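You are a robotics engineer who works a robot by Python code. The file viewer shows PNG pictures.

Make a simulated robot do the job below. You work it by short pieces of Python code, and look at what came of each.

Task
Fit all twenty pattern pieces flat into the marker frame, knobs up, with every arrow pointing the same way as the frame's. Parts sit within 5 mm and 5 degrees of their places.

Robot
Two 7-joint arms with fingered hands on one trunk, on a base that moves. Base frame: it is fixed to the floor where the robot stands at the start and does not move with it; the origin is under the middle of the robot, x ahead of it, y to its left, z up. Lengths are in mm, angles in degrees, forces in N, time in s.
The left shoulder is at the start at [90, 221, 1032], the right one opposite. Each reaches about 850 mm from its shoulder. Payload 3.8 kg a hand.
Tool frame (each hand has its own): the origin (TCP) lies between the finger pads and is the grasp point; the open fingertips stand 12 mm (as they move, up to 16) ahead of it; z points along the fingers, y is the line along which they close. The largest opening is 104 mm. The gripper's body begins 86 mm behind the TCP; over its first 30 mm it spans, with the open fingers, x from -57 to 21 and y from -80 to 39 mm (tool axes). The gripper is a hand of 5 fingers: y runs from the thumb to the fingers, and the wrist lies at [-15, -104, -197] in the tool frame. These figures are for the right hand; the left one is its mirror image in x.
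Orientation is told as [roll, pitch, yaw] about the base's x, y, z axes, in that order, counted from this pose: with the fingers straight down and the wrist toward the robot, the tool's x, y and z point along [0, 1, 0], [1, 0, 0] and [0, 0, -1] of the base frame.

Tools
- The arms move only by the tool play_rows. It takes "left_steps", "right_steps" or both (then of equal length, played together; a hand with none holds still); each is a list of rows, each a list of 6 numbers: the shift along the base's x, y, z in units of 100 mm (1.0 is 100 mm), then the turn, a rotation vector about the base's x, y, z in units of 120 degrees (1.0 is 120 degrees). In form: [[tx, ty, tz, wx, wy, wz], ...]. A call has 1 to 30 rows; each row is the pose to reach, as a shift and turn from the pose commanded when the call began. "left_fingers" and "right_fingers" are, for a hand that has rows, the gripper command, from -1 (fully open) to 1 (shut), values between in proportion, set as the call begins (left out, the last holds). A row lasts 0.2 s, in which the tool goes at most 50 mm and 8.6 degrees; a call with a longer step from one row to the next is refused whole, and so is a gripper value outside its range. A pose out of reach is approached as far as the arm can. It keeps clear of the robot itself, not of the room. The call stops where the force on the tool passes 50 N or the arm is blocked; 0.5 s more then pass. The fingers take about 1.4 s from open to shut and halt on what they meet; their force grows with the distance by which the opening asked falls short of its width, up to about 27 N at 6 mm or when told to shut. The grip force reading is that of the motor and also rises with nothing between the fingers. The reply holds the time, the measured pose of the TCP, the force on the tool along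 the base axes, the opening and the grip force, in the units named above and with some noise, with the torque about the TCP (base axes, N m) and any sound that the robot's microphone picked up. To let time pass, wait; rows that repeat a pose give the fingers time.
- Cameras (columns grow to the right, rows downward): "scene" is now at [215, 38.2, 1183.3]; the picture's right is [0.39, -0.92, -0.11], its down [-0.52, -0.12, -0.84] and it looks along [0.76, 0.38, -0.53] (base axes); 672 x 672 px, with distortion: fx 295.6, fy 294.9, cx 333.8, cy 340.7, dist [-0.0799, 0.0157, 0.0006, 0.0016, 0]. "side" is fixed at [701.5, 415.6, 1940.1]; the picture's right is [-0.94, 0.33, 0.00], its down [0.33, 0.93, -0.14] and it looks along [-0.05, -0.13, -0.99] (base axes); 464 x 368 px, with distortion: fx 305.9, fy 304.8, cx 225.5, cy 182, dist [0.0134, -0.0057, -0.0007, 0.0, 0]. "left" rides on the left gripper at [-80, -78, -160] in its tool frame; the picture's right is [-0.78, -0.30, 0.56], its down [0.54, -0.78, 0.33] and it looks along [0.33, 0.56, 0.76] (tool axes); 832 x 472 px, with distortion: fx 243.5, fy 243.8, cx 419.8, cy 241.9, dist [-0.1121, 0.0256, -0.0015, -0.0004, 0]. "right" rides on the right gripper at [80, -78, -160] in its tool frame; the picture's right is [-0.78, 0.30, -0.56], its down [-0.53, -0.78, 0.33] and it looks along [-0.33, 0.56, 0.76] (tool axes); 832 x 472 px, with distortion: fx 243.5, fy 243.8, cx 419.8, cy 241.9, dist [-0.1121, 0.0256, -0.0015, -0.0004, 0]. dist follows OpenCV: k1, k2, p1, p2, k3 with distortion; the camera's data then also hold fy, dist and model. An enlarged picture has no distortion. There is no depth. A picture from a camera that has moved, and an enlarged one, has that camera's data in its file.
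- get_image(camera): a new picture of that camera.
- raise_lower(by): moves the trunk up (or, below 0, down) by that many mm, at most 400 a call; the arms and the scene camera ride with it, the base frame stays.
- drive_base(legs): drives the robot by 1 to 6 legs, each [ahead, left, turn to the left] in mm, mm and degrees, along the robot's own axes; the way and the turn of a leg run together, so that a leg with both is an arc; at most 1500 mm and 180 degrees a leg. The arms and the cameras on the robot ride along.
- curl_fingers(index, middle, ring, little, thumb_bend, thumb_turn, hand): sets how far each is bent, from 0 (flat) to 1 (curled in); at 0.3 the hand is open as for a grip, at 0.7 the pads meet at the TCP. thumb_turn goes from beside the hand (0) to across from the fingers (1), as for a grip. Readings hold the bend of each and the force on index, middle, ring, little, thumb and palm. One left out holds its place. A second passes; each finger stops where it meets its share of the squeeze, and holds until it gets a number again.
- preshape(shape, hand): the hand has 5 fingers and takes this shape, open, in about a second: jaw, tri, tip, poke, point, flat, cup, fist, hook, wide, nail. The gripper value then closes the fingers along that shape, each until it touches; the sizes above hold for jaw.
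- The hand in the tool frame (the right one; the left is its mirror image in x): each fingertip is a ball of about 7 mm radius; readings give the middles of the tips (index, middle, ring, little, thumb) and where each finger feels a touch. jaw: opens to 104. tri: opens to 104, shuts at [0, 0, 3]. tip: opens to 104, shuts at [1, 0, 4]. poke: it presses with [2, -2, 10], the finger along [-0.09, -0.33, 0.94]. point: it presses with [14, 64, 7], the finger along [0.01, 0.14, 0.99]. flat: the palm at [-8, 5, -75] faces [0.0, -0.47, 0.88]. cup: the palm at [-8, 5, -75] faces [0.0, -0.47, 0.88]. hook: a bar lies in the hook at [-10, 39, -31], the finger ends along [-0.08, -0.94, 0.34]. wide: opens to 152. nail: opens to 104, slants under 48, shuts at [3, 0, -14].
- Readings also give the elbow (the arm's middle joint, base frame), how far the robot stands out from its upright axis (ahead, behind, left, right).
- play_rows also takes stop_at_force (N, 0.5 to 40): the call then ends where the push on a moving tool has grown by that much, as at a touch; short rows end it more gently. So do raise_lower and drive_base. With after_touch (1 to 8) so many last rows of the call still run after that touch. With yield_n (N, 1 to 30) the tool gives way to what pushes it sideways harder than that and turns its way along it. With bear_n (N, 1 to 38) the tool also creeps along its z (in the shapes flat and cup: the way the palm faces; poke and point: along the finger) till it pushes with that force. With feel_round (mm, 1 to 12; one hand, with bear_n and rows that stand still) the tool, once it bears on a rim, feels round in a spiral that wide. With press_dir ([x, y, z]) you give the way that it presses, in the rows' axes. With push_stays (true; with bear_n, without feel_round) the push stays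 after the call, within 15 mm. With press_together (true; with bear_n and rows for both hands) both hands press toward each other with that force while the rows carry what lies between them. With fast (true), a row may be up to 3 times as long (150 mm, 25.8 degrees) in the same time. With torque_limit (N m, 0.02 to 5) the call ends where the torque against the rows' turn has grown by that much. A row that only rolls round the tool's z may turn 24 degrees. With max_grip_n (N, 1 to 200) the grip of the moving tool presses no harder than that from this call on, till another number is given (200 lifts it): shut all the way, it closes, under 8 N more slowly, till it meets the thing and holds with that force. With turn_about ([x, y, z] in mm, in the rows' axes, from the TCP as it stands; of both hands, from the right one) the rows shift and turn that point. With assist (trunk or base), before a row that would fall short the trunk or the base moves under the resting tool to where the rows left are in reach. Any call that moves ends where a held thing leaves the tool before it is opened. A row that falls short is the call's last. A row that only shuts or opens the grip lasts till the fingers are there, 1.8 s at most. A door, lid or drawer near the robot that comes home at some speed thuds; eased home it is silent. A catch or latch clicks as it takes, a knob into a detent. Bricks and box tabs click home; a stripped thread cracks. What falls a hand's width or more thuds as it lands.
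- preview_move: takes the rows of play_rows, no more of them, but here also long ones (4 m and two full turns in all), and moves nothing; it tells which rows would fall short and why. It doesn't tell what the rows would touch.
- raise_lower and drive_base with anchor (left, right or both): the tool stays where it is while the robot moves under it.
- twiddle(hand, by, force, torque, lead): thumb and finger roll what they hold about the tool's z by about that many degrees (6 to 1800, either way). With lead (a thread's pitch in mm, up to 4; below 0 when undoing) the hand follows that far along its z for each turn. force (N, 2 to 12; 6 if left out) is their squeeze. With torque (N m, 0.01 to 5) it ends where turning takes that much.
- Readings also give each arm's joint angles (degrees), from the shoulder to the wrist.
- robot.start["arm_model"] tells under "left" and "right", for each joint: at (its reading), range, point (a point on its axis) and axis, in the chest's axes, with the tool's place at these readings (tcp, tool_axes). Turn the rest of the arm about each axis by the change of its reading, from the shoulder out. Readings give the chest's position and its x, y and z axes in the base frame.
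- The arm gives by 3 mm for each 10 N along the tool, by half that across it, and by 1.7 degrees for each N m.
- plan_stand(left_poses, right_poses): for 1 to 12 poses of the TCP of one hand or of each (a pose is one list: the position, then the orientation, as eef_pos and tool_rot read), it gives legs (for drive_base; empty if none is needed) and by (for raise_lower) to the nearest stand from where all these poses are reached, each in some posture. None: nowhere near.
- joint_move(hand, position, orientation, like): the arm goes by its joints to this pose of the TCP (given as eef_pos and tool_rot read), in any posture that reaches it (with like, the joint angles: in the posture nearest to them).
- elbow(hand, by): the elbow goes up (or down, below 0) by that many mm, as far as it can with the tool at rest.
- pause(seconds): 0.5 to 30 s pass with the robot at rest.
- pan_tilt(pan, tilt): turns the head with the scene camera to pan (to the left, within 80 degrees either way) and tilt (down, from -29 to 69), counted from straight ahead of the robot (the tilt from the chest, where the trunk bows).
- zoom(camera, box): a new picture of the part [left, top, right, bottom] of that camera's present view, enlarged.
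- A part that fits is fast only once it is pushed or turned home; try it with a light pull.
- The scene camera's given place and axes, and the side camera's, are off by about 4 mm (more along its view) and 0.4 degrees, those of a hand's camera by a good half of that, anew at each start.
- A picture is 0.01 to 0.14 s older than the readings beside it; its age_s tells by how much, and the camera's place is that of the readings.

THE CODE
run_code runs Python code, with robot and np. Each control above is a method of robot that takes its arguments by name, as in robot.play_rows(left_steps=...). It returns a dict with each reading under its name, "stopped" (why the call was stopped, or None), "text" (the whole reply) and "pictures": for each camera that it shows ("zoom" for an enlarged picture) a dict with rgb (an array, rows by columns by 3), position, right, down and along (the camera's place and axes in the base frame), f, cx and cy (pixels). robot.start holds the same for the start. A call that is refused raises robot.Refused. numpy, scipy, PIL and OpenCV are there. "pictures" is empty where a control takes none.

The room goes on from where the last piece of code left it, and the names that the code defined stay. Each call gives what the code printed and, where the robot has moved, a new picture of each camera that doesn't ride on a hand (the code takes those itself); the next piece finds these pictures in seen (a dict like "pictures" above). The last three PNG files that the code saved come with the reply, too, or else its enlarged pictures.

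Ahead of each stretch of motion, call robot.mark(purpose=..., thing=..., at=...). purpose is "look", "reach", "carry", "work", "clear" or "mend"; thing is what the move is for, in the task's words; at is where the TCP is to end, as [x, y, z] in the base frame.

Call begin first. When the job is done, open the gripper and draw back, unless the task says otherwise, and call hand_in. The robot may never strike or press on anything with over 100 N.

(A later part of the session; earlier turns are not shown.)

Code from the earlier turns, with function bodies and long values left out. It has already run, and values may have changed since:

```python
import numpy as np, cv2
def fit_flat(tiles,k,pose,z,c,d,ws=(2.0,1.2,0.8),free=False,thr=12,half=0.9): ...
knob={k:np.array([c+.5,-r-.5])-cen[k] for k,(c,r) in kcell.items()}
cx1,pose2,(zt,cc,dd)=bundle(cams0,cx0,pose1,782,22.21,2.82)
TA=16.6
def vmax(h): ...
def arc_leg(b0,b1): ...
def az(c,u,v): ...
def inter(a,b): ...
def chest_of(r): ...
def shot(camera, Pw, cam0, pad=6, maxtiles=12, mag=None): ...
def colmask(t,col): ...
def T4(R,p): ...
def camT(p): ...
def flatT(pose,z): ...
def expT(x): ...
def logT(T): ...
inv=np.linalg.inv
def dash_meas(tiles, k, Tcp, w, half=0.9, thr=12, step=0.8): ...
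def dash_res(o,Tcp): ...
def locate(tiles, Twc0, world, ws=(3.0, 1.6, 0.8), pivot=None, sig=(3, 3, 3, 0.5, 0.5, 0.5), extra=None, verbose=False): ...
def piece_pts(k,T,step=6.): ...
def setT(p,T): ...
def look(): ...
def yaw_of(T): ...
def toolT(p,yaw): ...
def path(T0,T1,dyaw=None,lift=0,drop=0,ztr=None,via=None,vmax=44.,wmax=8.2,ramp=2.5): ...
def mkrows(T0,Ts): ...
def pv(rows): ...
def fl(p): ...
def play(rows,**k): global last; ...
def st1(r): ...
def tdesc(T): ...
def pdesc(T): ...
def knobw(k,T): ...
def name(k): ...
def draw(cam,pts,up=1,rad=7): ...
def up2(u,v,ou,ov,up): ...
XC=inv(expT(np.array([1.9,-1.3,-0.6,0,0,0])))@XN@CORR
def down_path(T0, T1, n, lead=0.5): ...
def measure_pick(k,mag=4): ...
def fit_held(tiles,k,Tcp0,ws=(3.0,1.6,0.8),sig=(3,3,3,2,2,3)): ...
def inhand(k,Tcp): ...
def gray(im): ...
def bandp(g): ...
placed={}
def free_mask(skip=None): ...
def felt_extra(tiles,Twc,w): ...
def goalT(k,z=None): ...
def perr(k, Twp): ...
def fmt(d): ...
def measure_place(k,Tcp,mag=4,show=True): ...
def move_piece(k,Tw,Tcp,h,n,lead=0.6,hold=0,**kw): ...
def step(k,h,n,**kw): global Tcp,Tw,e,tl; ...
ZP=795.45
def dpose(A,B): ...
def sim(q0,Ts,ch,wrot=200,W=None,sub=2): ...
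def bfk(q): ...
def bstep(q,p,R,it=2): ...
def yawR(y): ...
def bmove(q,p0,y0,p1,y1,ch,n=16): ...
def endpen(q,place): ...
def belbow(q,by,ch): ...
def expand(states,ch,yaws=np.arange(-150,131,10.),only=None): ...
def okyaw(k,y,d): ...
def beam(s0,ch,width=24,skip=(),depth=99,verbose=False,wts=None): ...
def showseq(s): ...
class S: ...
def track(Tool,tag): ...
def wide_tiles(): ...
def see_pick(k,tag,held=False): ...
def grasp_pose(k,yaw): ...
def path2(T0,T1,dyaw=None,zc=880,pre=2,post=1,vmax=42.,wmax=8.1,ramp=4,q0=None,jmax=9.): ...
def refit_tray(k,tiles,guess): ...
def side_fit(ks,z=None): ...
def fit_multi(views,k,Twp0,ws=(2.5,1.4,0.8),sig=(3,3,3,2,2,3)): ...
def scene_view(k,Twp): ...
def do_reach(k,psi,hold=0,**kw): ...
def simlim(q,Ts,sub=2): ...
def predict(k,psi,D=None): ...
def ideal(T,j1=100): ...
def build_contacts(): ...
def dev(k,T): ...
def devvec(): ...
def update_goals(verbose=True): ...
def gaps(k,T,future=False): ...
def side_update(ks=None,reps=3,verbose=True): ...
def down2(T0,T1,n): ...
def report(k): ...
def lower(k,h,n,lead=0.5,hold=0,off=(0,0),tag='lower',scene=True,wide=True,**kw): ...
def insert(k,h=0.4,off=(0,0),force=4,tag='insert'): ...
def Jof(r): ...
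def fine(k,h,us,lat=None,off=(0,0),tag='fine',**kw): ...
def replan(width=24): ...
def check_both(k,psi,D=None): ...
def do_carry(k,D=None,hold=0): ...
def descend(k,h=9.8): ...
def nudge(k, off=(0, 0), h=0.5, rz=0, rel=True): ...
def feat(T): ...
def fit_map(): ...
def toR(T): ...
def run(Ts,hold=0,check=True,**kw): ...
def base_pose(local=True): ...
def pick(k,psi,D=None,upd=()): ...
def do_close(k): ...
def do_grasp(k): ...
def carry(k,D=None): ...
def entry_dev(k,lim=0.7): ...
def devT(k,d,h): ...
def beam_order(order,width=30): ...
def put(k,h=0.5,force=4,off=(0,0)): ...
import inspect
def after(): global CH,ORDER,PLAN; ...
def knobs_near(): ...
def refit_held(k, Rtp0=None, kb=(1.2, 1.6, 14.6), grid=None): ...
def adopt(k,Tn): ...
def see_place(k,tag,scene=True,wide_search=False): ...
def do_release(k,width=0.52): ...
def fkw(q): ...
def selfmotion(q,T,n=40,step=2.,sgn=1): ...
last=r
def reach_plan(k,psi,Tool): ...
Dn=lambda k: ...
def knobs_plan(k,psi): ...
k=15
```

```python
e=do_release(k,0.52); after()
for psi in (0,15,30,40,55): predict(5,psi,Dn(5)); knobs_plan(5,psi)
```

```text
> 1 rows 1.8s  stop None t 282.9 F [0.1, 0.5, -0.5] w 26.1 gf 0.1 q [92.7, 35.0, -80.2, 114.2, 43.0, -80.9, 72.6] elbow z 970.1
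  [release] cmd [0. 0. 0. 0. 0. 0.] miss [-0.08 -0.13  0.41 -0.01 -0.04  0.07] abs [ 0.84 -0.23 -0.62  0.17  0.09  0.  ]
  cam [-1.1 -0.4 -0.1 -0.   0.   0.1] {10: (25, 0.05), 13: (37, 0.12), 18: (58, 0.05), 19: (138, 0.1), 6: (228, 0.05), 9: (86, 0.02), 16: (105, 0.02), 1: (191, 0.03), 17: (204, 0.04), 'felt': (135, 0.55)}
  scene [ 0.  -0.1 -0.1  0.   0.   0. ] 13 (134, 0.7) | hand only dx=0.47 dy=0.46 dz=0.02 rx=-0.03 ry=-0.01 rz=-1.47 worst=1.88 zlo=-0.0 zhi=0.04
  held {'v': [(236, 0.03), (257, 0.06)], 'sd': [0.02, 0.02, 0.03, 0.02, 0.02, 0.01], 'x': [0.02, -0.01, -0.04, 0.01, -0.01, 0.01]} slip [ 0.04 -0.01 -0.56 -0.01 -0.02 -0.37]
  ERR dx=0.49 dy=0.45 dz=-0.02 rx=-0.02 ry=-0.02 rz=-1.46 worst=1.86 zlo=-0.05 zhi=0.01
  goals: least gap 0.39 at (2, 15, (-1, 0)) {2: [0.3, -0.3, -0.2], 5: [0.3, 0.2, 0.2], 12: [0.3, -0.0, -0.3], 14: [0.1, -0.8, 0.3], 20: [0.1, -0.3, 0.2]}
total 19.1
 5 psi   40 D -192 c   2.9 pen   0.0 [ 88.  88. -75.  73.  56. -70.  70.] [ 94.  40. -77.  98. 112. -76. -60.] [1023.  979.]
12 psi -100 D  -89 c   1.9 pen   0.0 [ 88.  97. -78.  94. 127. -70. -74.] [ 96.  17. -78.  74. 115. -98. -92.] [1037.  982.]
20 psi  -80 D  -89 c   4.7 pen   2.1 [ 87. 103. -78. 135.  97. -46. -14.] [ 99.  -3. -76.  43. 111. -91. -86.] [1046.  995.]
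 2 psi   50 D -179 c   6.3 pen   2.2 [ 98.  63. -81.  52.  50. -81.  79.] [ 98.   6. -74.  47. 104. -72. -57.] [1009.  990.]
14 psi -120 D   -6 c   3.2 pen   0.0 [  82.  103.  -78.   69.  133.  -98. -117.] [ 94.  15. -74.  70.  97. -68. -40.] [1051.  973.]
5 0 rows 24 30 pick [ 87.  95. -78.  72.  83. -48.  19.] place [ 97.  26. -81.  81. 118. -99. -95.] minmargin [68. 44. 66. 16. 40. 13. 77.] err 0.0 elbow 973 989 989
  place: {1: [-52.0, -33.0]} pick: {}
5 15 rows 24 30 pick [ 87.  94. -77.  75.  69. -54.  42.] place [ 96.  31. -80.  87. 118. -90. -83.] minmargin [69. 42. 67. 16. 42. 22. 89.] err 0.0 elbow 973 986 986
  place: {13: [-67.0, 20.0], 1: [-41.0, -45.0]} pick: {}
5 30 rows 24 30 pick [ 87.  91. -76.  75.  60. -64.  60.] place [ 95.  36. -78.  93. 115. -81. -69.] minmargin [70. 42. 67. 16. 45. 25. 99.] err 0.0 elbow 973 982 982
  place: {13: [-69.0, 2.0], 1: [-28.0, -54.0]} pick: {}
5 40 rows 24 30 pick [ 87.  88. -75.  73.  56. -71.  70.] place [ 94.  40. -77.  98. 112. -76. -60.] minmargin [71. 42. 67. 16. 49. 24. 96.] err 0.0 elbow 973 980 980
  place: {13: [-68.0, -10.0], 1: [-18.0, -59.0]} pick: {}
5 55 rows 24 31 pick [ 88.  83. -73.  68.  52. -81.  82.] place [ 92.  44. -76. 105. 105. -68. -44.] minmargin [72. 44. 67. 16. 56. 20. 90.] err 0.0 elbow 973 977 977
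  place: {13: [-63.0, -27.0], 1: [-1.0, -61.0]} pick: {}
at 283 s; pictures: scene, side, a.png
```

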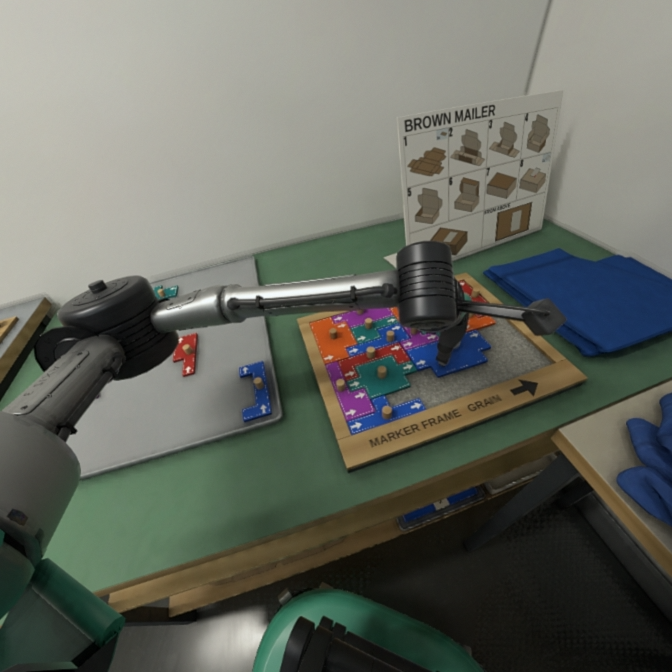

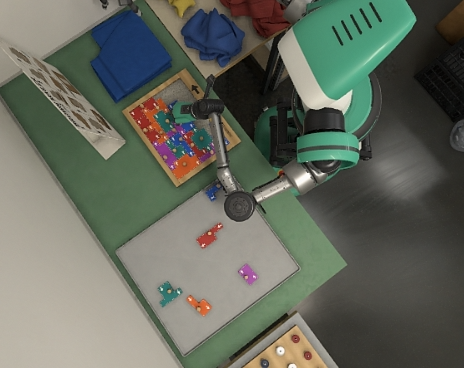

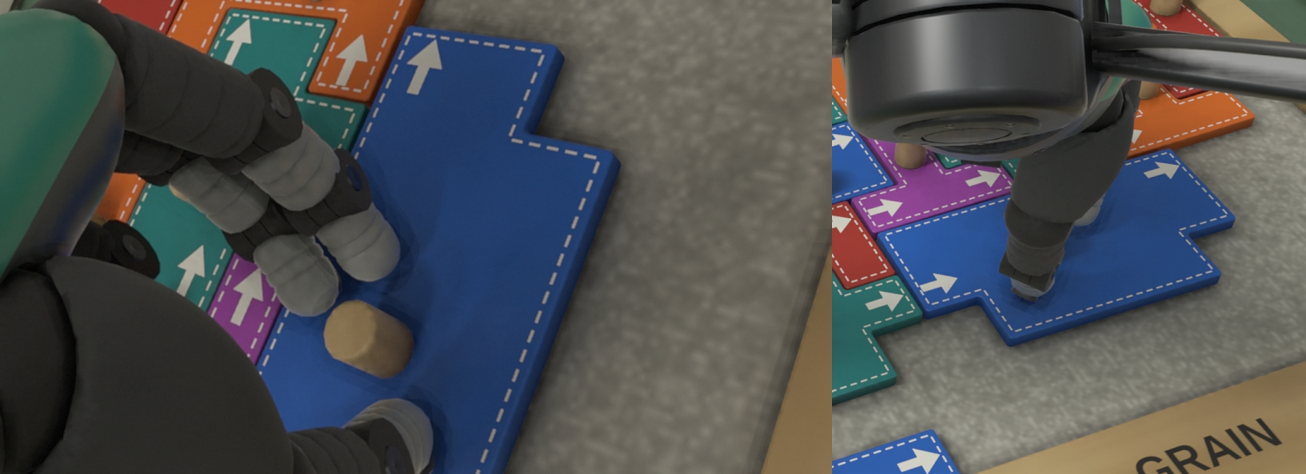

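```python
k=5; pick(5,30,Dn(5),upd=[15,11,17,6,1,13]); e=carry(k,Dn(5)); knobs_near()
```

```text
> 24 rows 5.2s  stop None t 288.1 F [-0.5, 0.1, 0.7] w 26.7 gf 0.0 q [81.9, 91.9, -65.8, 75.9, 60.2, -68.0, 58.0] elbow z 1034.2
  [reach] cmd [184.05 690.93  21.45   2.03   3.77  74.24] miss [ 0.1  -0.34  0.06 -0.    0.27  0.2 ] abs [ 0.96 -0.15 -0.67 -0.08  0.44  0.42]
  knob in tool [ 0.75  2.12 42.06] [ 0.9  1.2 -1.1 -0.1 -0.   0.2] (146, 0.02)
  side 15 [ 0.56 -0.37 -1.14] change [-0.01  0.   -0.03] n 883 mad 0.03
  side 11 [ 0.16  0.23 -0.54] change [ 0.14  1.51 -0.85] n 446 mad 0.03
  side 17 [ 0.34 -0.23 -0.37] change [-0.03  0.07  0.02] n 406 mad 0.02
  side 6 [-0.13 -0.3   0.09] change [-0.02  0.02  0.01] n 467 mad 0.03
  side 1 [-0.31  0.28  0.28] change [-0.    0.06  0.  ] n 937 mad 0.04
  side 13 [ 0.61 -0.2  -0.51] change [ 0.04  0.19 -0.05] n 508 mad 0.04
  goals: least gap 0.39 at (2, 15, (-1, 0)) {2: [0.3, -0.3, -0.2], 5: [0.4, 0.2, 0.2], 12: [0.3, -0.0, -0.3], 14: [0.1, -0.8, 0.3], 20: [0.1, -0.3, 0.2]}
> 3 rows 1.0s  stop None t 289.1 F [0.0, 0.5, 0.3] w 26.7 gf 0.0 q [79.4, 91.6, -67.7, 75.6, 60.4, -64.3, 60.3] elbow z 1033.9
  [down] cmd [ -0.01   0.16 -27.6   -0.13  -0.09  -0.  ] miss [ 0.05 -0.2   1.14  0.03  0.22  0.06] abs [ 0.93 -0.17  0.4   0.08  0.47  0.35]
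  knob in tool [ 0.72  1.95 15.54] [ 1.3  2.3 -1.7 -0.   0.1  0.2] (117, 0.01)
> 1 rows 1.8s  stop None t 290.9 F [0.2, -0.4, -1.0] w 3.5 gf 4.9 q [79.3, 91.6, -67.7, 75.7, 60.3, -64.2, 60.4] elbow z 1033.9
   [2.6, 2.9, 0.0, 0.0, 4.3, 0.1]
  held {'n': 128, 'mad': 0.005, 'sd': [0.05, 0.03, 0.1, 0.14, 0.08, 0.04], 'x': [-1.47, 1.13, 0.74, 0.05, 0.51, 2.48]} knob base in tool [-0.39  0.37 14.8 ] tilt [0.64 0.07]
> 4 rows 1.2s  stop None t 292.1 F [-0.5, 0.0, -1.1] w 3.4 gf 5.1 q [82.8, 91.6, -62.1, 75.6, 59.8, -71.8, 55.5] elbow z 1037.5
> 29 rows 6.1s  stop None t 298.2 F [0.3, -0.2, -0.8] w 4.1 gf 3.7 q [92.9, 34.4, -70.4, 92.9, 113.4, -88.1, -67.4] elbow z 977.2
  [carry] cmd [-242.09 -641.46  -14.1    -0.62    0.72  166.32] miss [-0.34 -0.1   0.54  0.24  0.14  0.29] abs [ 0.42 -0.04 -0.08  0.09 -0.02  0.53]
  cam [ 0.3  0.7  0.4 -0.   0.1  0. ] {10: (47, 0.04), 13: (320, 0.04), 18: (20, 0.02), 3: (273, 0.05), 9: (192, 0.04), 16: (261, 0.02), 1: (388, 0.03), 11: (164, 0.02), 17: (74, 0.03), 15: (202, 0.03)}
  scene [-0.   0.2  0.6  0.   0.  -0. ] 15 (96, 0.61) | hand only dx=-0.16 dy=0.36 dz=31.51 rx=2.27 ry=0.54 rz=0.32 worst=0.55 zlo=30.76 zhi=32.93
  held {'v': [(129, 0.02), (111, 0.02)], 'sd': [0.02, 0.01, 0.03, 0.08, 0.04, 0.02], 'x': [0.15, -0.07, -0.25, -0.03, -0.07, 0.03]} slip [ 0.07  0.67 -0.28  2.3   0.21  0.05]
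  ERR dx=-0.01 dy=0.3 dz=31.26 rx=2.24 ry=0.48 rz=0.34 worst=0.51 zlo=30.56 zhi=32.65
  gaps {1: 1.14, 13: 0.59, 15: 0.78} future {12: 1.03} | knob base in tool [-0.15 -0.26 15.08] tilt [0.21 2.35] [2.9, 2.4, 0.0, 0.0, 3.6, 0.1] 4.1
> 4 rows 1.2s  stop None t 299.4 F [1.0, 0.3, 0.0] w 4.1 gf 3.1 q [90.9, 34.7, -71.5, 91.6, 113.9, -86.5, -70.7] elbow z 964.6
  [lower] cmd [  0.     0.15 -21.16  -1.1    1.87  -0.17] miss [ 1.24 -0.11 -0.48  0.1  -0.47 -0.13] abs [ 1.9  -0.1  -0.87  0.2  -0.35  0.22]
  cam [-0.4  0.9 -0.7 -0.   0.   0.1] {10: (40, 0.05), 13: (372, 0.03), 3: (272, 0.05), 9: (127, 0.04), 16: (256, 0.02), 1: (383, 0.03), 11: (134, 0.01), 17: (17, 0.01), 15: (140, 0.02)}
  scene [-0.  -0.1 -0.1  0.   0.  -0. ] 14 (82, 0.7) | hand only dx=0.32 dy=1.38 dz=9.58 rx=0.57 ry=0.02 rz=-0.17 worst=1.54 zlo=9.45 zhi=9.91
  held {'v': [(129, 0.01), (110, 0.02)], 'sd': [0.02, 0.01, 0.02, 0.08, 0.04, 0.02], 'x': [0.12, -0.06, -0.2, -0.05, -0.05, 0.02]} slip [-0.03  0.04  0.06  0.05  0.01 -0.01]
  ERR dx=0.44 dy=1.32 dz=9.38 rx=0.53 ry=-0.03 rz=-0.14 worst=1.46 zlo=9.25 zhi=9.7
  gaps {1: -0.03, 13: 1.13, 15: 0.13} future {12: 0.68} | knob base in tool [-0.17 -0.3  15.02] tilt [0.2  2.39] [2.9, 2.5, 0.0, 0.1, 3.6, 0.1] 4.1
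  knob 13 in tool [-70.8   3.8  24.1]
  knob 1 in tool [-31.8 -54.4  22.4]
at 299 s; pictures: scene, side, a.png
```

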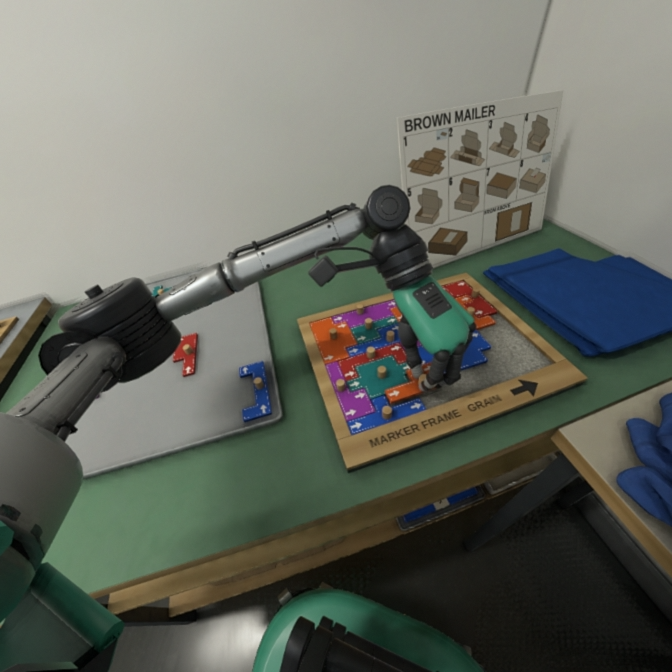

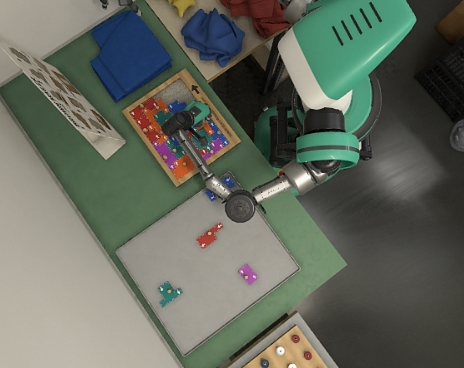

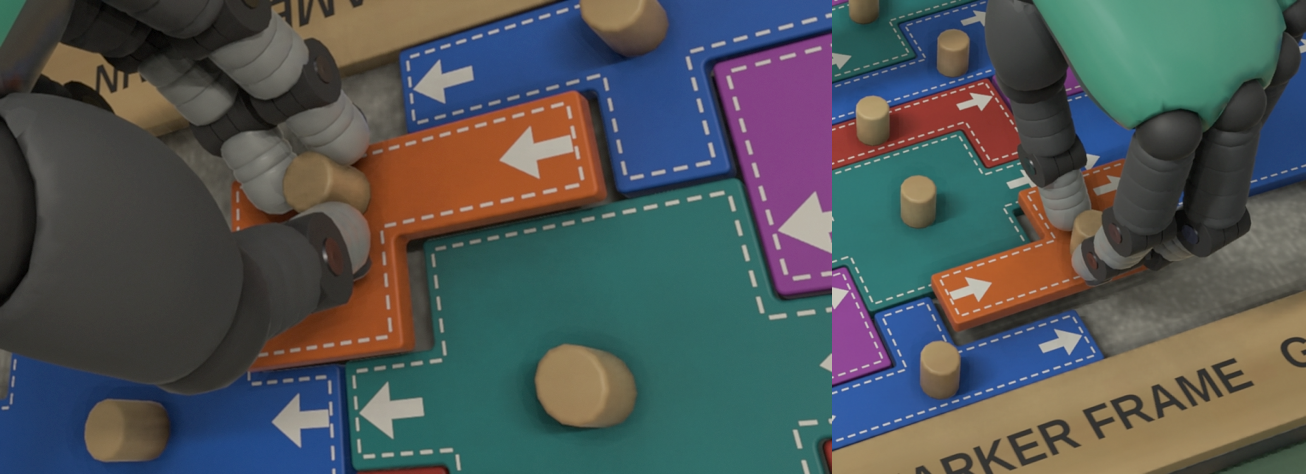

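```python
e=put(k,h=0.3)
```

```text
entry [ 0.43 -0.02  0.23] min gap 0.63 goal [0.36 0.21 0.22]
> 6 rows 1.4s  stop None t 300.8 F [0.3, 0.4, -0.6] w 4.2 gf 3.7 q [89.9, 34.6, -71.7, 91.2, 113.6, -86.1, -71.3] elbow z 961.9
  [insert] cmd [-0.57  0.01 -9.35 -0.07  0.24  0.07] miss [ 0.38 -0.26  0.37  0.18  0.02 -0.1 ] abs [ 1.6  -0.3  -0.23  0.32 -0.06  0.19]
  cam [-0.5 -0.2 -1.5  0.   0.1  0. ] {10: (31, 0.04), 13: (358, 0.03), 3: (274, 0.04), 9: (111, 0.04), 16: (253, 0.02), 1: (389, 0.03), 11: (104, 0.02), 15: (115, 0.03)}
  scene [-0.  -0.  -0.1 -0.  -0.   0. ] 14 (79, 0.63) | hand only dx=0.25 dy=0.42 dz=0.91 rx=0.52 ry=-0.31 rz=0.14 worst=0.5 zlo=0.51 zhi=1.4
  held {'v': [(128, 0.01), (111, 0.01)], 'sd': [0.02, 0.01, 0.03, 0.08, 0.04, 0.02], 'x': [0.09, -0.04, -0.13, -0.03, -0.03, 0.02]} slip [ 0.03  0.08  0.1   0.47 -0.52  0.26]
  ERR dx=0.34 dy=0.38 dz=0.78 rx=0.5 ry=-0.34 rz=0.16 worst=0.47 zlo=0.36 zhi=1.26
  gaps {1: 1.09, 13: 0.98, 15: 0.39} future {12: 0.72} | knob base in tool [-0.12 -0.36 14.92] tilt [-0.42  2.7 ] [2.8, 2.5, 0.0, 0.0, 3.6, 0.0] 4.2
at 301 s; pictures: scene, side, a.png
```

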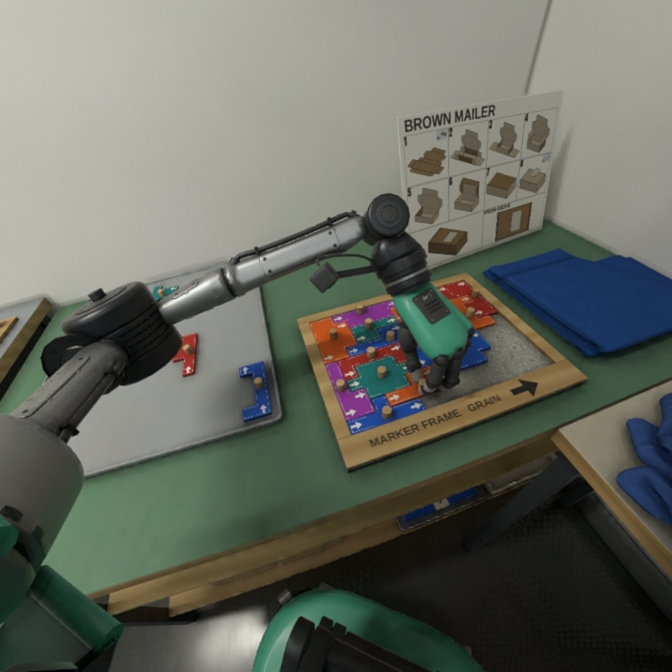

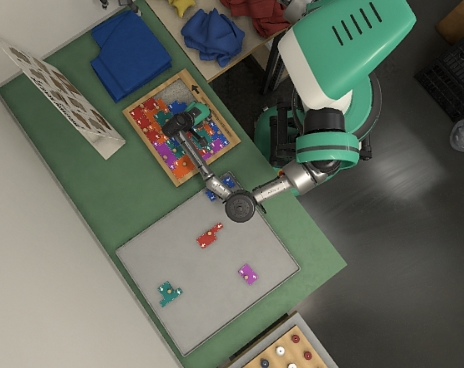

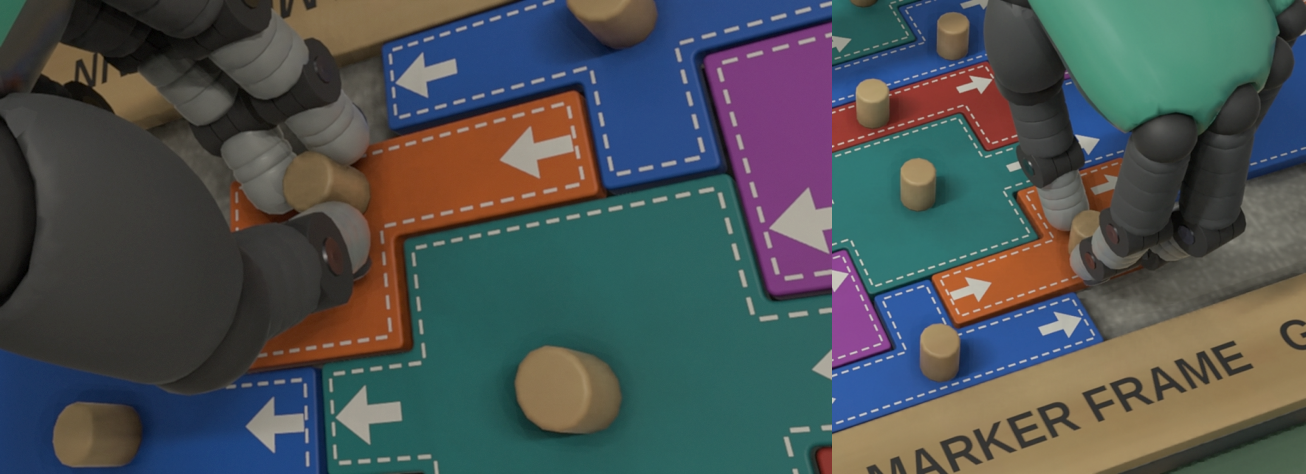

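```python
e=do_release(k,0.54); after()
for psi in (-100,-85,-70,-50,-30,0): predict(12,psi); knobs_plan(12,psi)
```

```text
> 1 rows 1.7s  stop None t 302.5 F [0.2, -0.3, 0.8] w 22.6 gf 0.0 q [89.9, 34.6, -71.6, 91.3, 113.6, -86.2, -71.3] elbow z 961.9
  [release] cmd [0. 0. 0. 0. 0. 0.] miss [ 0.06 -0.01  0.07 -0.01 -0.01 -0.03] abs [ 1.65 -0.3  -0.16  0.31 -0.08  0.16]
  cam [-0.3 -0.2 -1.8  0.   0.1  0. ] {10: (31, 0.04), 13: (356, 0.03), 3: (272, 0.04), 9: (112, 0.04), 16: (258, 0.02), 1: (386, 0.03), 11: (104, 0.02), 15: (105, 0.03)}
  scene [ 0.  0. -0. -0. -0. -0.] 14 (76, 0.72) | hand only dx=0.03 dy=0.56 dz=0.01 rx=-0.07 ry=0.03 rz=-0.09 worst=0.65 zlo=-0.05 zhi=0.05
  held {'v': [(130, 0.01), (111, 0.01)], 'sd': [0.02, 0.01, 0.02, 0.08, 0.03, 0.02], 'x': [0.07, -0.04, -0.1, 0.0, -0.04, 0.01]} slip [-0.28  0.08 -0.93 -0.57  0.34 -0.21]
  ERR dx=0.1 dy=0.52 dz=-0.09 rx=-0.07 ry=-0.01 rz=-0.09 worst=0.6 zlo=-0.13 zhi=-0.07
  goals: least gap 0.39 at (2, 15, (-1, 0)) {2: [0.3, -0.3, -0.2], 12: [0.3, 0.0, -0.3], 14: [0.1, -0.8, 0.3], 20: [0.1, -0.3, 0.2]}
total 17.5
12 psi -100 D  -89 c   1.9 pen   0.0 [ 81.  98. -71.  94. 128. -69. -74.] [  93.   16.  -74.   74.  112. -100.  -91.] [1042.  970.]
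20 psi  -80 D  -89 c   4.8 pen   2.0 [ 79. 103. -71. 134.  98. -44. -15.] [ 97.  -3. -72.  43. 107. -93. -85.] [1056.  988.]
 2 psi   50 D -179 c   7.5 pen   3.4 [ 93.  62. -71.  52.  45. -82.  78.] [ 95.   6. -69.  47.  99. -74. -56.] [999. 981.]
14 psi -130 D   -6 c   3.3 pen   0.1 [  71.  101.  -69.   67.  131. -102. -126.] [ 92.  11. -68.  62.  97. -76. -52.] [1053.  963.]
12 -100 rows 17 18 pick [ 80.  98. -71.  94. 129. -69. -74.] place [  93.   16.  -74.   73.  112. -101.  -91.] minmargin [73. 39. 73. 37. 35. 11. 81.] err 0.0 elbow 965 971 971
  place: {15: [12.0, -67.0], 5: [-47.0, -13.0]} pick: {}
12 -85 rows 17 18 pick [ 81. 103. -74. 102. 126. -58. -60.] place [ 92.  22. -73.  80. 111. -92. -78.] minmargin [74. 43. 73. 34. 38. 20. 94.] err 0.0 elbow 965 965 965
  place: {15: [29.0, -62.0], 5: [-41.0, -25.0]} pick: {}
12 -70 rows 18 18 pick [ 82. 107. -75. 109. 118. -49. -42.] place [ 90.  27. -72.  88. 108. -83. -64.] minmargin [ 76.  39.  72.  28.  44.  26. 101.] err 0.0 elbow 965 960 960
  place: {15: [45.0, -52.0], 5: [-33.0, -35.0]} pick: {}
12 -50 rows 21 18 pick [ 81. 111. -75. 117. 100. -41.  -9.] place [ 88.  33. -70.  98. 100. -73. -43.] minmargin [ 76.  35.  72.  20.  46.  26. 101.] err 0.0 elbow 965 954 954
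  place: {15: [60.0, -34.0], 5: [-18.0, -44.0]} pick: {}
12 -30 rows 23 18 pick [ 80. 112. -75. 124.  75. -43.  30.] place [ 86.  38. -70. 108.  87. -66. -18.] minmargin [ 76.  34.  72.  13.  47.  26. 101.] err 0.0 elbow 965 950 950
  place: {5: [-1.0, -48.0]} pick: {}
12 0 rows 27 18 pick [ 82. 106. -74. 129.  55. -65.  73.] place [ 87.  40. -73. 118.  63. -66.  25.] minmargin [75. 39. 73.  5. 47. 27. 99.] err 0.0 elbow 965 954 954
  place: {5: [24.0, -42.0]} pick: {}
at 303 s; pictures: scene, side, a.png
```

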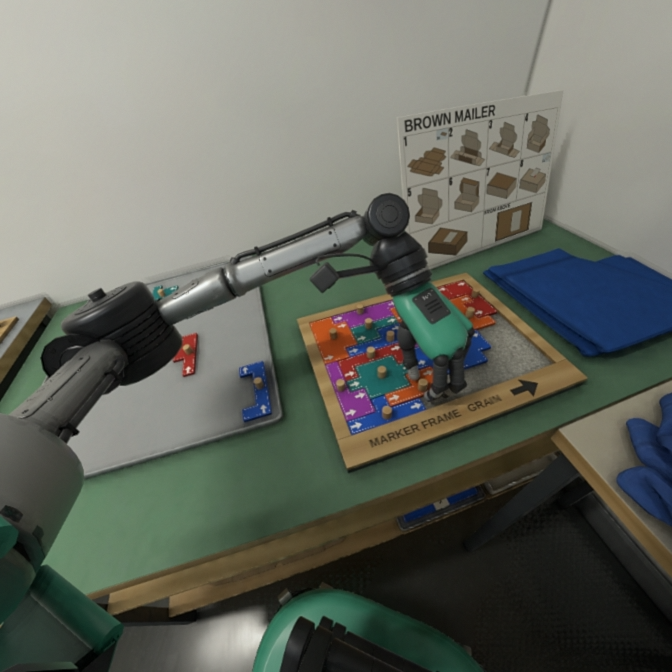

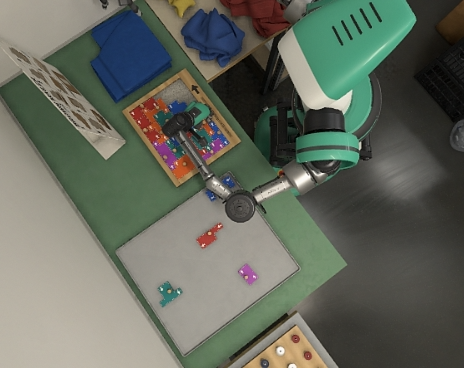

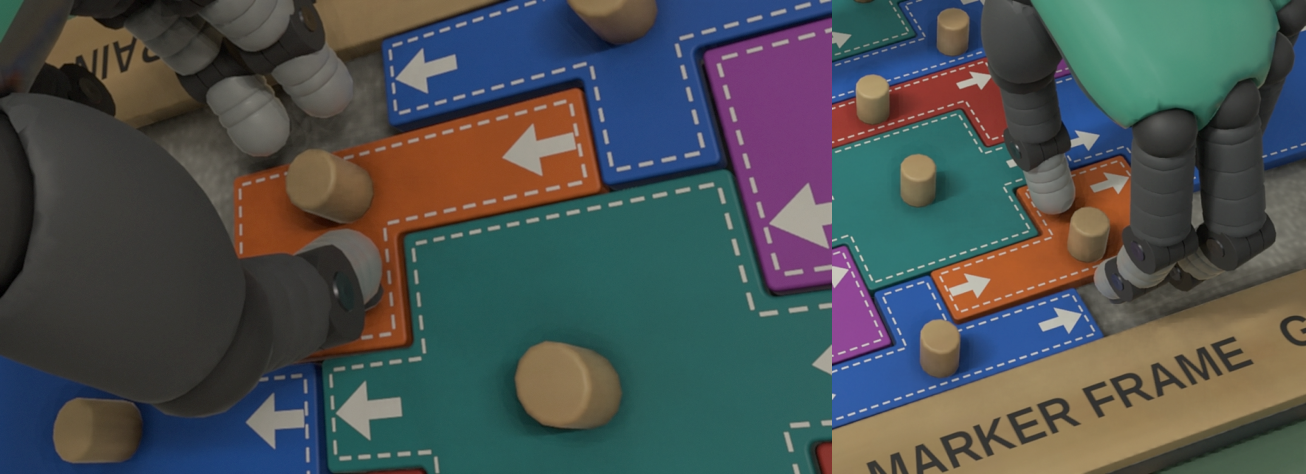

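```python
GZ=14.8; print(grasp_pose(12,TA-80)[2,3]-zt)
k=12; pick(12,-80,upd=[5,15,13]); e=carry(k); knobs_near()
```

```text
14.799999999999955
> 17 rows 3.8s  stop None t 306.3 F [0.4, 0.2, -0.4] w 23.6 gf 0.0 q [82.2, 105.8, -69.6, 104.7, 123.4, -59.1, -51.6] elbow z 1056.0
  [reach] cmd [118.18 406.56  20.04   2.76  -0.66  83.73] miss [ 0.12  0.09  0.77  0.21 -0.17  0.14] abs [ 1.11  0.07  0.2   0.08 -0.03  0.39]
  knob in tool [ 0.26  1.91 42.77] [-0.3  3.1  0.4  0.1 -0.1  0.2] (163, 0.01)
  side 5 [0.45 0.7  0.13] change [-0.02 -0.03 -0.01] n 306 mad 0.04
  side 15 [ 0.68 -0.3  -1.06] change [0.12 0.07 0.08] n 571 mad 0.03
  side 13 [ 0.56 -0.29 -0.46] change [-0.05 -0.09  0.05] n 411 mad 0.04
  goals: least gap 0.35 at (2, 15, (-1, 0)) {2: [0.3, -0.3, -0.2], 12: [0.3, 0.1, -0.3], 14: [0.2, -0.7, 0.3], 20: [0.1, -0.3, 0.1]}
> 3 rows 1.0s  stop None t 307.3 F [0.1, -0.3, 0.0] w 23.6 gf 0.0 q [80.6, 105.2, -72.6, 104.6, 123.8, -55.2, -54.0] elbow z 1057.3
  [down] cmd [ -0.05  -0.03 -27.56  -0.25   0.06   0.  ] miss [ 0.61 -0.56  0.24  0.26 -0.12 -0.01] abs [ 1.66 -0.57  0.02  0.38 -0.05  0.28]
  knob in tool [ 0.24  1.07 15.03] [1.9 2.1 0.5 0.1 0.  0.1] (126, 0.01)
> 1 rows 1.5s  stop None t 308.8 F [-0.1, 0.6, 0.7] w 1.7 gf 3.8 q [80.6, 105.1, -72.7, 104.6, 123.7, -55.1, -54.0] elbow z 1054.3
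   [2.4, 2.1, 0.1, 0.0, 3.9, 0.0]
  held {'n': 131, 'mad': 0.005, 'sd': [0.05, 0.03, 0.09, 0.14, 0.26, 0.08], 'x': [0.74, 0.44, 0.88, 1.05, 0.11, -1.26]} knob base in tool [ 1.08  0.6  14.16] tilt [0.12 0.87]
> 18 rows 4.0s  stop None t 312.8 F [-0.2, 0.6, -0.4] w 2.5 gf 5.1 q [93.4, 24.3, -70.7, 84.0, 112.6, -90.0, -70.5] elbow z 974.7
  [carry] cmd [-126.81 -453.81   37.16   -1.01    0.16  -88.19] miss [-0.52 -0.5  -0.58 -0.25  0.19  0.03] abs [ 0.54 -0.57 -1.   -0.13  0.04  0.25]
  cam [ 1.3  0.3 -1.   0.1  0.2  0.1] {13: (300, 0.02), 3: (147, 0.03), 6: (37, 0.01), 9: (15, 0.07), 16: (227, 0.02), 1: (297, 0.02), 11: (115, 0.01), 17: (110, 0.02), 15: (375, 0.03), 5: (324, 0.03), 'felt': (6, 0.69)}
  scene [ 0.1 -0.1  0.6 -0.  -0.1  0. ] 16 (14, 0.35) | hand only dx=0.84 dy=-0.73 dz=30.43 rx=0.72 ry=-0.19 rz=0.89 worst=1.59 zlo=30.11 zhi=31.02
  held {'v': [(127, 0.01), (121, 0.02)], 'sd': [0.02, 0.01, 0.03, 0.08, 0.05, 0.02], 'x': [0.07, -0.01, -0.02, 0.03, -0.07, 0.03]} slip [ 0.53 -0.03 -0.03  1.01 -0.08  0.88]
  ERR dx=0.91 dy=-0.73 dz=30.4 rx=0.75 ry=-0.26 rz=0.92 worst=1.62 zlo=30.0 zhi=31.09
  gaps {5: 1.57, 0: -0.23, 13: 1.62, 15: 0.54} future {20: 0.08} | knob base in tool [ 1.59  0.74 14.19] tilt [-0.15  1.85] [3.3, 2.5, 0.1, 0.0, 5.0, 0.0] 2.5
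> 4 rows 1.2s  stop None t 314.0 F [-0.2, 0.7, 0.6] w 2.5 gf 4.8 q [92.6, 24.4, -72.8, 83.1, 112.8, -88.7, -73.0] elbow z 969.9
  [lower] cmd [  0.34   0.74 -20.95  -0.13   0.76  -0.9 ] miss [ 0.07 -0.3  -0.49  0.01 -0.27  0.23] abs [ 0.95 -0.55 -1.14  0.05 -0.19  0.47]
  cam [ 1.7  0.  -0.4  0.1  0.1  0.1] {13: (305, 0.02), 3: (128, 0.03), 16: (149, 0.02), 1: (294, 0.02), 11: (100, 0.01), 17: (55, 0.01), 15: (299, 0.02), 5: (330, 0.02), 'felt': (6, 0.53)}
  scene [ 0.  -0.  -1.6  0.   0.1  0. ] 15 (17, 0.51) | hand only dx=0.26 dy=0.07 dz=9.34 rx=0.24 ry=0.01 rz=0.21 worst=0.3 zlo=9.28 zhi=9.48
  held {'v': [(130, 0.02), (115, 0.02)], 'sd': [0.02, 0.01, 0.03, 0.09, 0.05, 0.02], 'x': [0.12, -0.09, -0.26, -0.1, -0.09, 0.04]} slip [ 0.05 -0.07 -0.23 -0.12 -0.01  0.02]
  ERR dx=0.38 dy=-0.01 dz=9.08 rx=0.14 ry=-0.08 rz=0.25 worst=0.43 zlo=8.97 zhi=9.23
  gaps {5: 1.37, 0: 1.03, 13: 1.23, 15: 0.46} future {20: 0.58} | knob base in tool [ 1.62  0.81 14.42] tilt [-0.14  1.72] [3.4, 2.5, 0.0, 0.0, 5.1, 0.0] 2.5
  knob 15 in tool [ 36.1 -60.   21.8]
  knob 5 in tool [-37.5 -30.3  22.7]
at 314 s; pictures: scene, side, a.png
```

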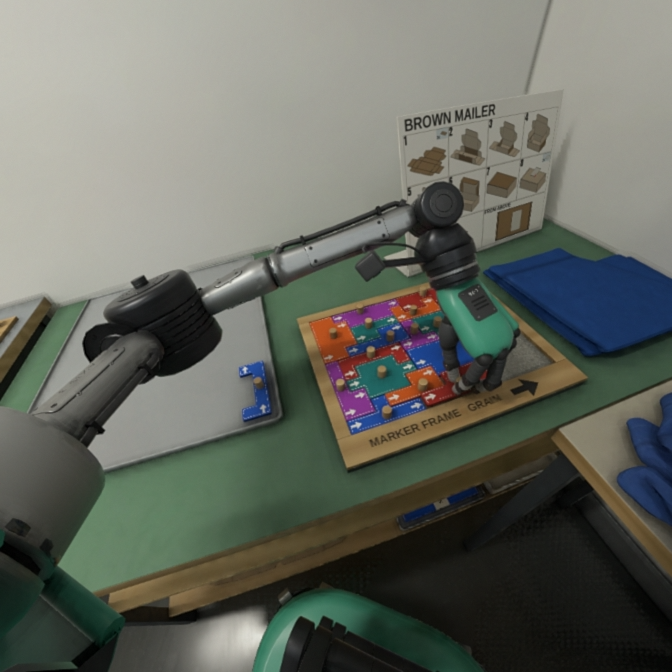

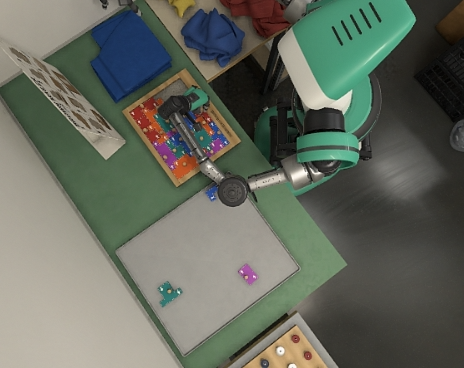

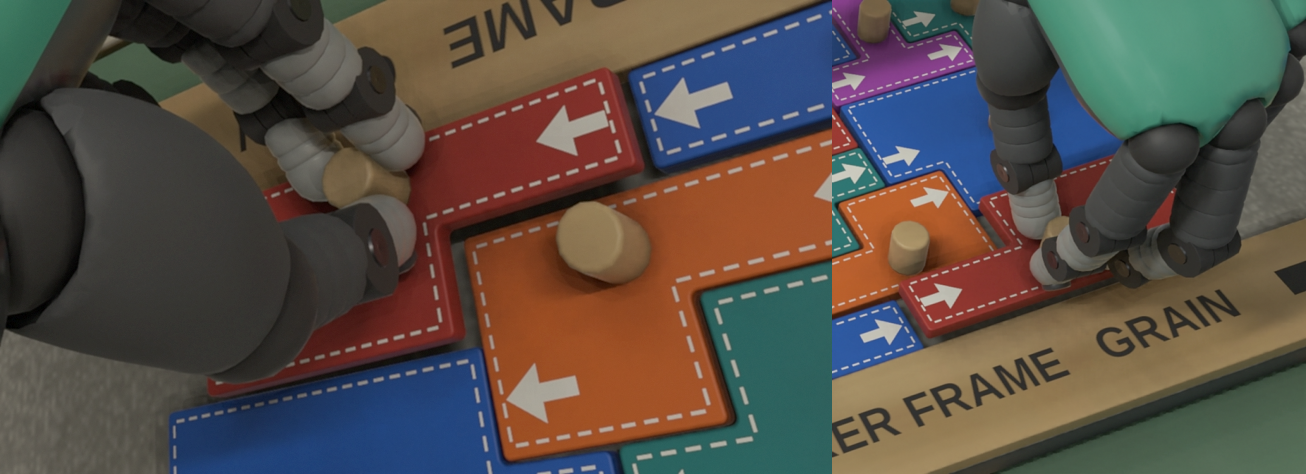

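```python
def put(k,h=0.5,force=4,off=(0,0),rz=0,extra=0):
    en,mg=entry_dev(k); g=dev(k,goalT(k))+np.r_[off,rz]; print('  entry',en.round(2),'min gap %.2f'%mg,'goal',g.round(2))
    B0=base_pose(); S.Tool=B0; Tpt=inv(XC@S.Tcp); h0=(B0@XC@S.Tcp)[2,3]-ZP
    hs=[7.0,4.8,2.6,h+0.5,h]; pre=list(np.linspace(h0-1.0,7.0,max(2,int(np.ceil((h0-8)/3))+1))[:-1]) if h0>8.6 else [h0]
    bl=[0]*len(pre)+[0,0,0.5,1,1]
    if extra: hs=[7.0,4.8,2.6,h+0.9,h+0.4,h]; bl=[0]*len(pre)+[0,0,0.1,0.5,0.9,1]
    Ts=[devT(k,en+(g-en)*b,hh)@Tpt for hh,b in zip(pre+hs,bl)]
    run(Ts,check=False,stop_at_force=force); e=see_place(k,'insert',wide_search=True); report(k); return e
e=put(k,h=0.6,off=(-0.6,1.8),rz=0.9,extra=1)
def hand_update(ks,apply=False):
    T=[setT(t,S.Tw) if 'setT' in globals() else t for t in S.tl]
    return T
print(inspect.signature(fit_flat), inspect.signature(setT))
```

```text
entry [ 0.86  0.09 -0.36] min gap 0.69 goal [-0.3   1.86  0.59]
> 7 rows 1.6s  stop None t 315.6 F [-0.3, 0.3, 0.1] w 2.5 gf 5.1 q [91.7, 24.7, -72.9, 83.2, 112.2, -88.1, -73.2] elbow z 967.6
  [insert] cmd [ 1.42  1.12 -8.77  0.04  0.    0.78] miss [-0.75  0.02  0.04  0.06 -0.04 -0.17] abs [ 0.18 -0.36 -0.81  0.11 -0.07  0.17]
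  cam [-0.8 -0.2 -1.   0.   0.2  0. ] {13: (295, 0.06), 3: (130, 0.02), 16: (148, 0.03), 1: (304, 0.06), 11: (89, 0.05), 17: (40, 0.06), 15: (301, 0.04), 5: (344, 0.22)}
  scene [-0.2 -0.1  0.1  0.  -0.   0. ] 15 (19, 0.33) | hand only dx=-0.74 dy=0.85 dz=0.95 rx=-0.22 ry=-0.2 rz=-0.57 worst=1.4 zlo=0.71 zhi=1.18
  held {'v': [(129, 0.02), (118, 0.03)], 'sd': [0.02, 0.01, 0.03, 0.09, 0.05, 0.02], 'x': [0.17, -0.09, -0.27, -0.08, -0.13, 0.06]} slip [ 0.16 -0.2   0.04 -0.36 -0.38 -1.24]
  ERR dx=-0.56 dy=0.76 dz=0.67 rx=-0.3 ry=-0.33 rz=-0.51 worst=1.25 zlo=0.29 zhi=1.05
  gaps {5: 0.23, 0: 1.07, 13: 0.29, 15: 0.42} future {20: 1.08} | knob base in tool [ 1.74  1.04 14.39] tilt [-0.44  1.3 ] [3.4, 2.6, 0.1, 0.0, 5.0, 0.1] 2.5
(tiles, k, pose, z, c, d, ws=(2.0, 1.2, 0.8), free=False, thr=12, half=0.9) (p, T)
at 316 s; pictures: scene, side, a.png
```

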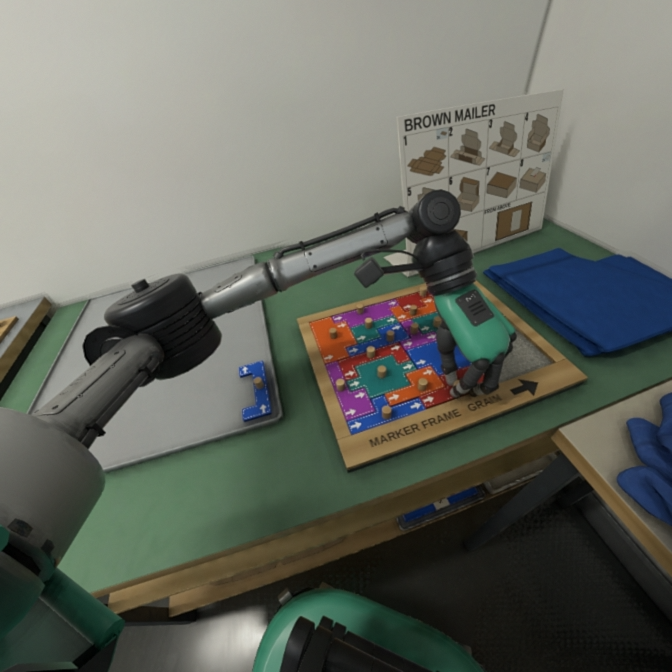

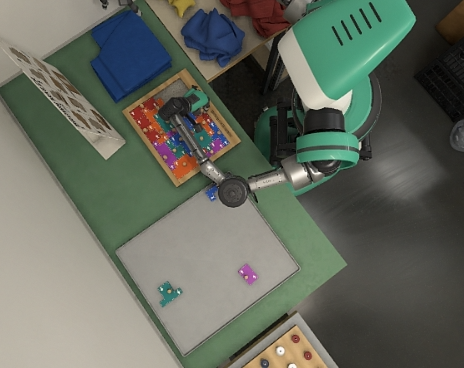

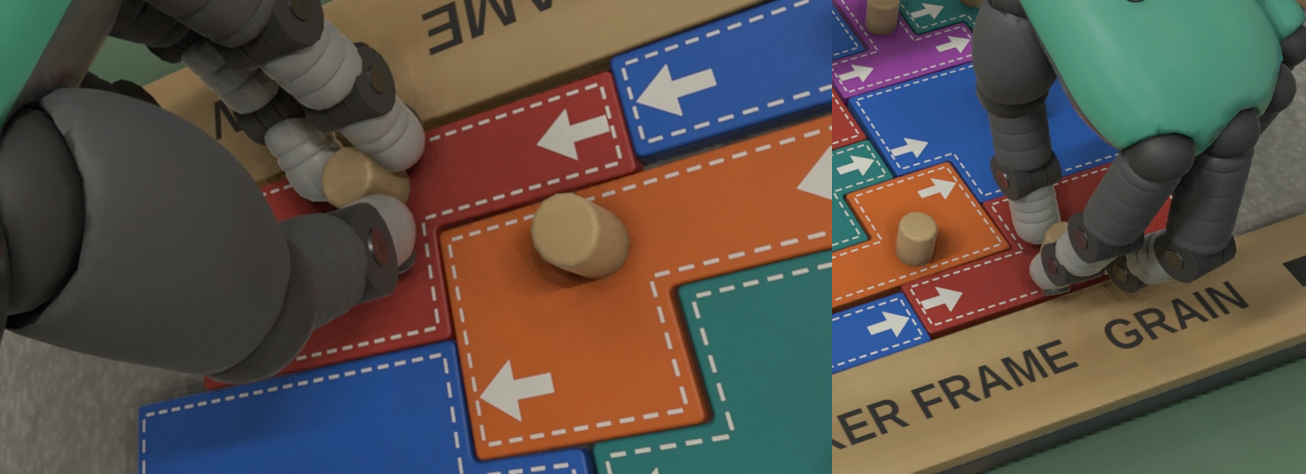

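```python
def hand_update(moved,apply=True):
    ref={j:placed[j] for j in placed if j not in moved}
    Tw,x,info=locate(S.tl,S.Tw,ref,pivot=S.Tool[:3,3],sig=(3,3,3,.3,.3,.3),ws=(2.5,1.4,.8)); print('  cam',x.round(2),info)
    for j in moved:
        T,inf=fit_multi([(S.tl,Tw,0.08,0.9)],j,placed[j],sig=(3,3,.02,.02,.02,3))
        if inf['v'][0] and inf['v'][0][0]>60 and inf['v'][0][1]<0.08:
            print('  hand',j,dev(j,T).round(2),'change',(dev(j,T)-dev(j,placed[j])).round(2),inf['v'],inf['sd'])
            if apply: placed[j]=flatT(pdesc(T)[[0,1,5]],ZP)
        else: print('  hand',j,'not seen',inf['v'])
    return Tw
Tw=hand_update([15,5]); print(dev(12,Tw@S.Tcp).round(2)); update_goals()
```

```text
cam [ 0.14 -0.04 -0.09  0.03  0.05  0.04] {13: (300, 0.03), 3: (129, 0.05), 16: (147, 0.02), 1: (301, 0.04), 11: (88, 0.02), 17: (39, 0.04)}
  hand 15 [ 0.7  -0.15 -0.97] change [0.01 0.15 0.09] [(300, 0.03)] [0.03, 0.01, 0.04, 0.02, 0.03, 0.01]
  hand 5 [0.44 1.12 0.31] change [-0.01  0.42  0.18] [(340, 0.02)] [0.01, 0.01, 0.02, 0.02, 0.02, 0.02]
[-0.13  0.86 -0.78]
  goals: least gap 0.37 at (2, 15, (-1, 0)) {2: [0.3, -0.2, -0.2], 12: [0.3, 0.1, -0.3], 14: [0.2, -0.6, 0.2], 20: [0.1, -0.2, 0.1]}
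at 316 s; pictures: none, as the robot has not moved
```

```python
e=do_release(k,0.54); update_goals(); CH=chest_of(last)
for o in ([14,20,2],[14,2,20]): beam_order(o)
print({j:np.round(knob[j],2) for j in (14,2,20)})
```

```text
> 1 rows 1.9s  stop None t 317.5 F [0.1, 0.3, 0.5] w 23.2 gf 0.0 q [91.7, 24.7, -72.9, 83.1, 112.2, -88.1, -73.3] elbow z 962.5
  [release] cmd [0. 0. 0. 0. 0. 0.] miss [ 0.31 -0.18 -0.18  0.01  0.   -0.01] abs [ 0.49 -0.54 -1.    0.12 -0.07  0.16]
  cam [-0.7 -0.3 -1.3  0.1  0.2  0.1] {13: (295, 0.03), 3: (131, 0.05), 16: (149, 0.02), 1: (299, 0.04), 11: (88, 0.02), 17: (39, 0.03), 15: (238, 0.02), 5: (342, 0.02)}
  scene [ 0.2  0.1 -0.1 -0.   0.  -0. ] 15 (18, 0.95) | hand only dx=-0.51 dy=0.92 dz=0.17 rx=-0.14 ry=0.09 rz=-0.55 worst=1.45 zlo=0.0 zhi=0.29
  held {'v': [(115, 0.02), (123, 0.01)], 'sd': [0.02, 0.01, 0.02, 0.09, 0.04, 0.02], 'x': [0.13, -0.1, -0.25, -0.01, -0.13, 0.04]} slip [-0.06 -0.11 -0.57  0.15  0.29  0.04]
  ERR dx=-0.38 dy=0.82 dz=-0.08 rx=-0.15 ry=-0.03 rz=-0.51 worst=1.32 zlo=-0.17 zhi=-0.02
  goals: least gap 0.37 at (2, 15, (-1, 0)) {2: [0.3, -0.2, -0.2], 14: [0.2, -0.6, 0.2], 20: [0.1, -0.2, 0.1]}
total 14.4
14 psi -120 D   -6 c   2.9 pen   0.0 [  80.  103.  -77.   69.  133.  -97. -118.] [ 93.  16. -73.  70.  95. -69. -40.] [1054.  969.]
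20 psi  -80 D  -89 c   4.8 pen   2.2 [ 80. 104. -72. 134.  98. -44. -15.] [ 97.  -2. -73.  44. 107. -92. -85.] [1056.  988.]
 2 psi   50 D -179 c   6.6 pen   2.5 [ 93.  63. -72.  51.  46. -82.  78.] [ 95.   6. -70.  48.  99. -74. -56.] [1001.  982.]
total 12.0
14 psi -120 D   -6 c   2.9 pen   0.0 [  80.  103.  -77.   69.  133.  -97. -118.] [ 93.  16. -73.  70.  95. -69. -40.] [1054.  969.]
 2 psi   50 D -179 c   4.2 pen   0.6 [ 95.  63. -75.  51.  47. -81.  78.] [ 96.   7. -71.  48. 101. -73. -56.] [1004.  985.]
20 psi  -80 D  -89 c   4.9 pen   2.0 [ 82. 104. -74. 134.  98. -44. -15.] [ 97.  -2. -74.  44. 108. -92. -85.] [1054.  990.]
{14: array([0. , 0.5]), 2: array([-0.25,  0.5 ]), 20: array([ 0.  , -0.29])}
at 317 s; pictures: scene, side, a.png
```

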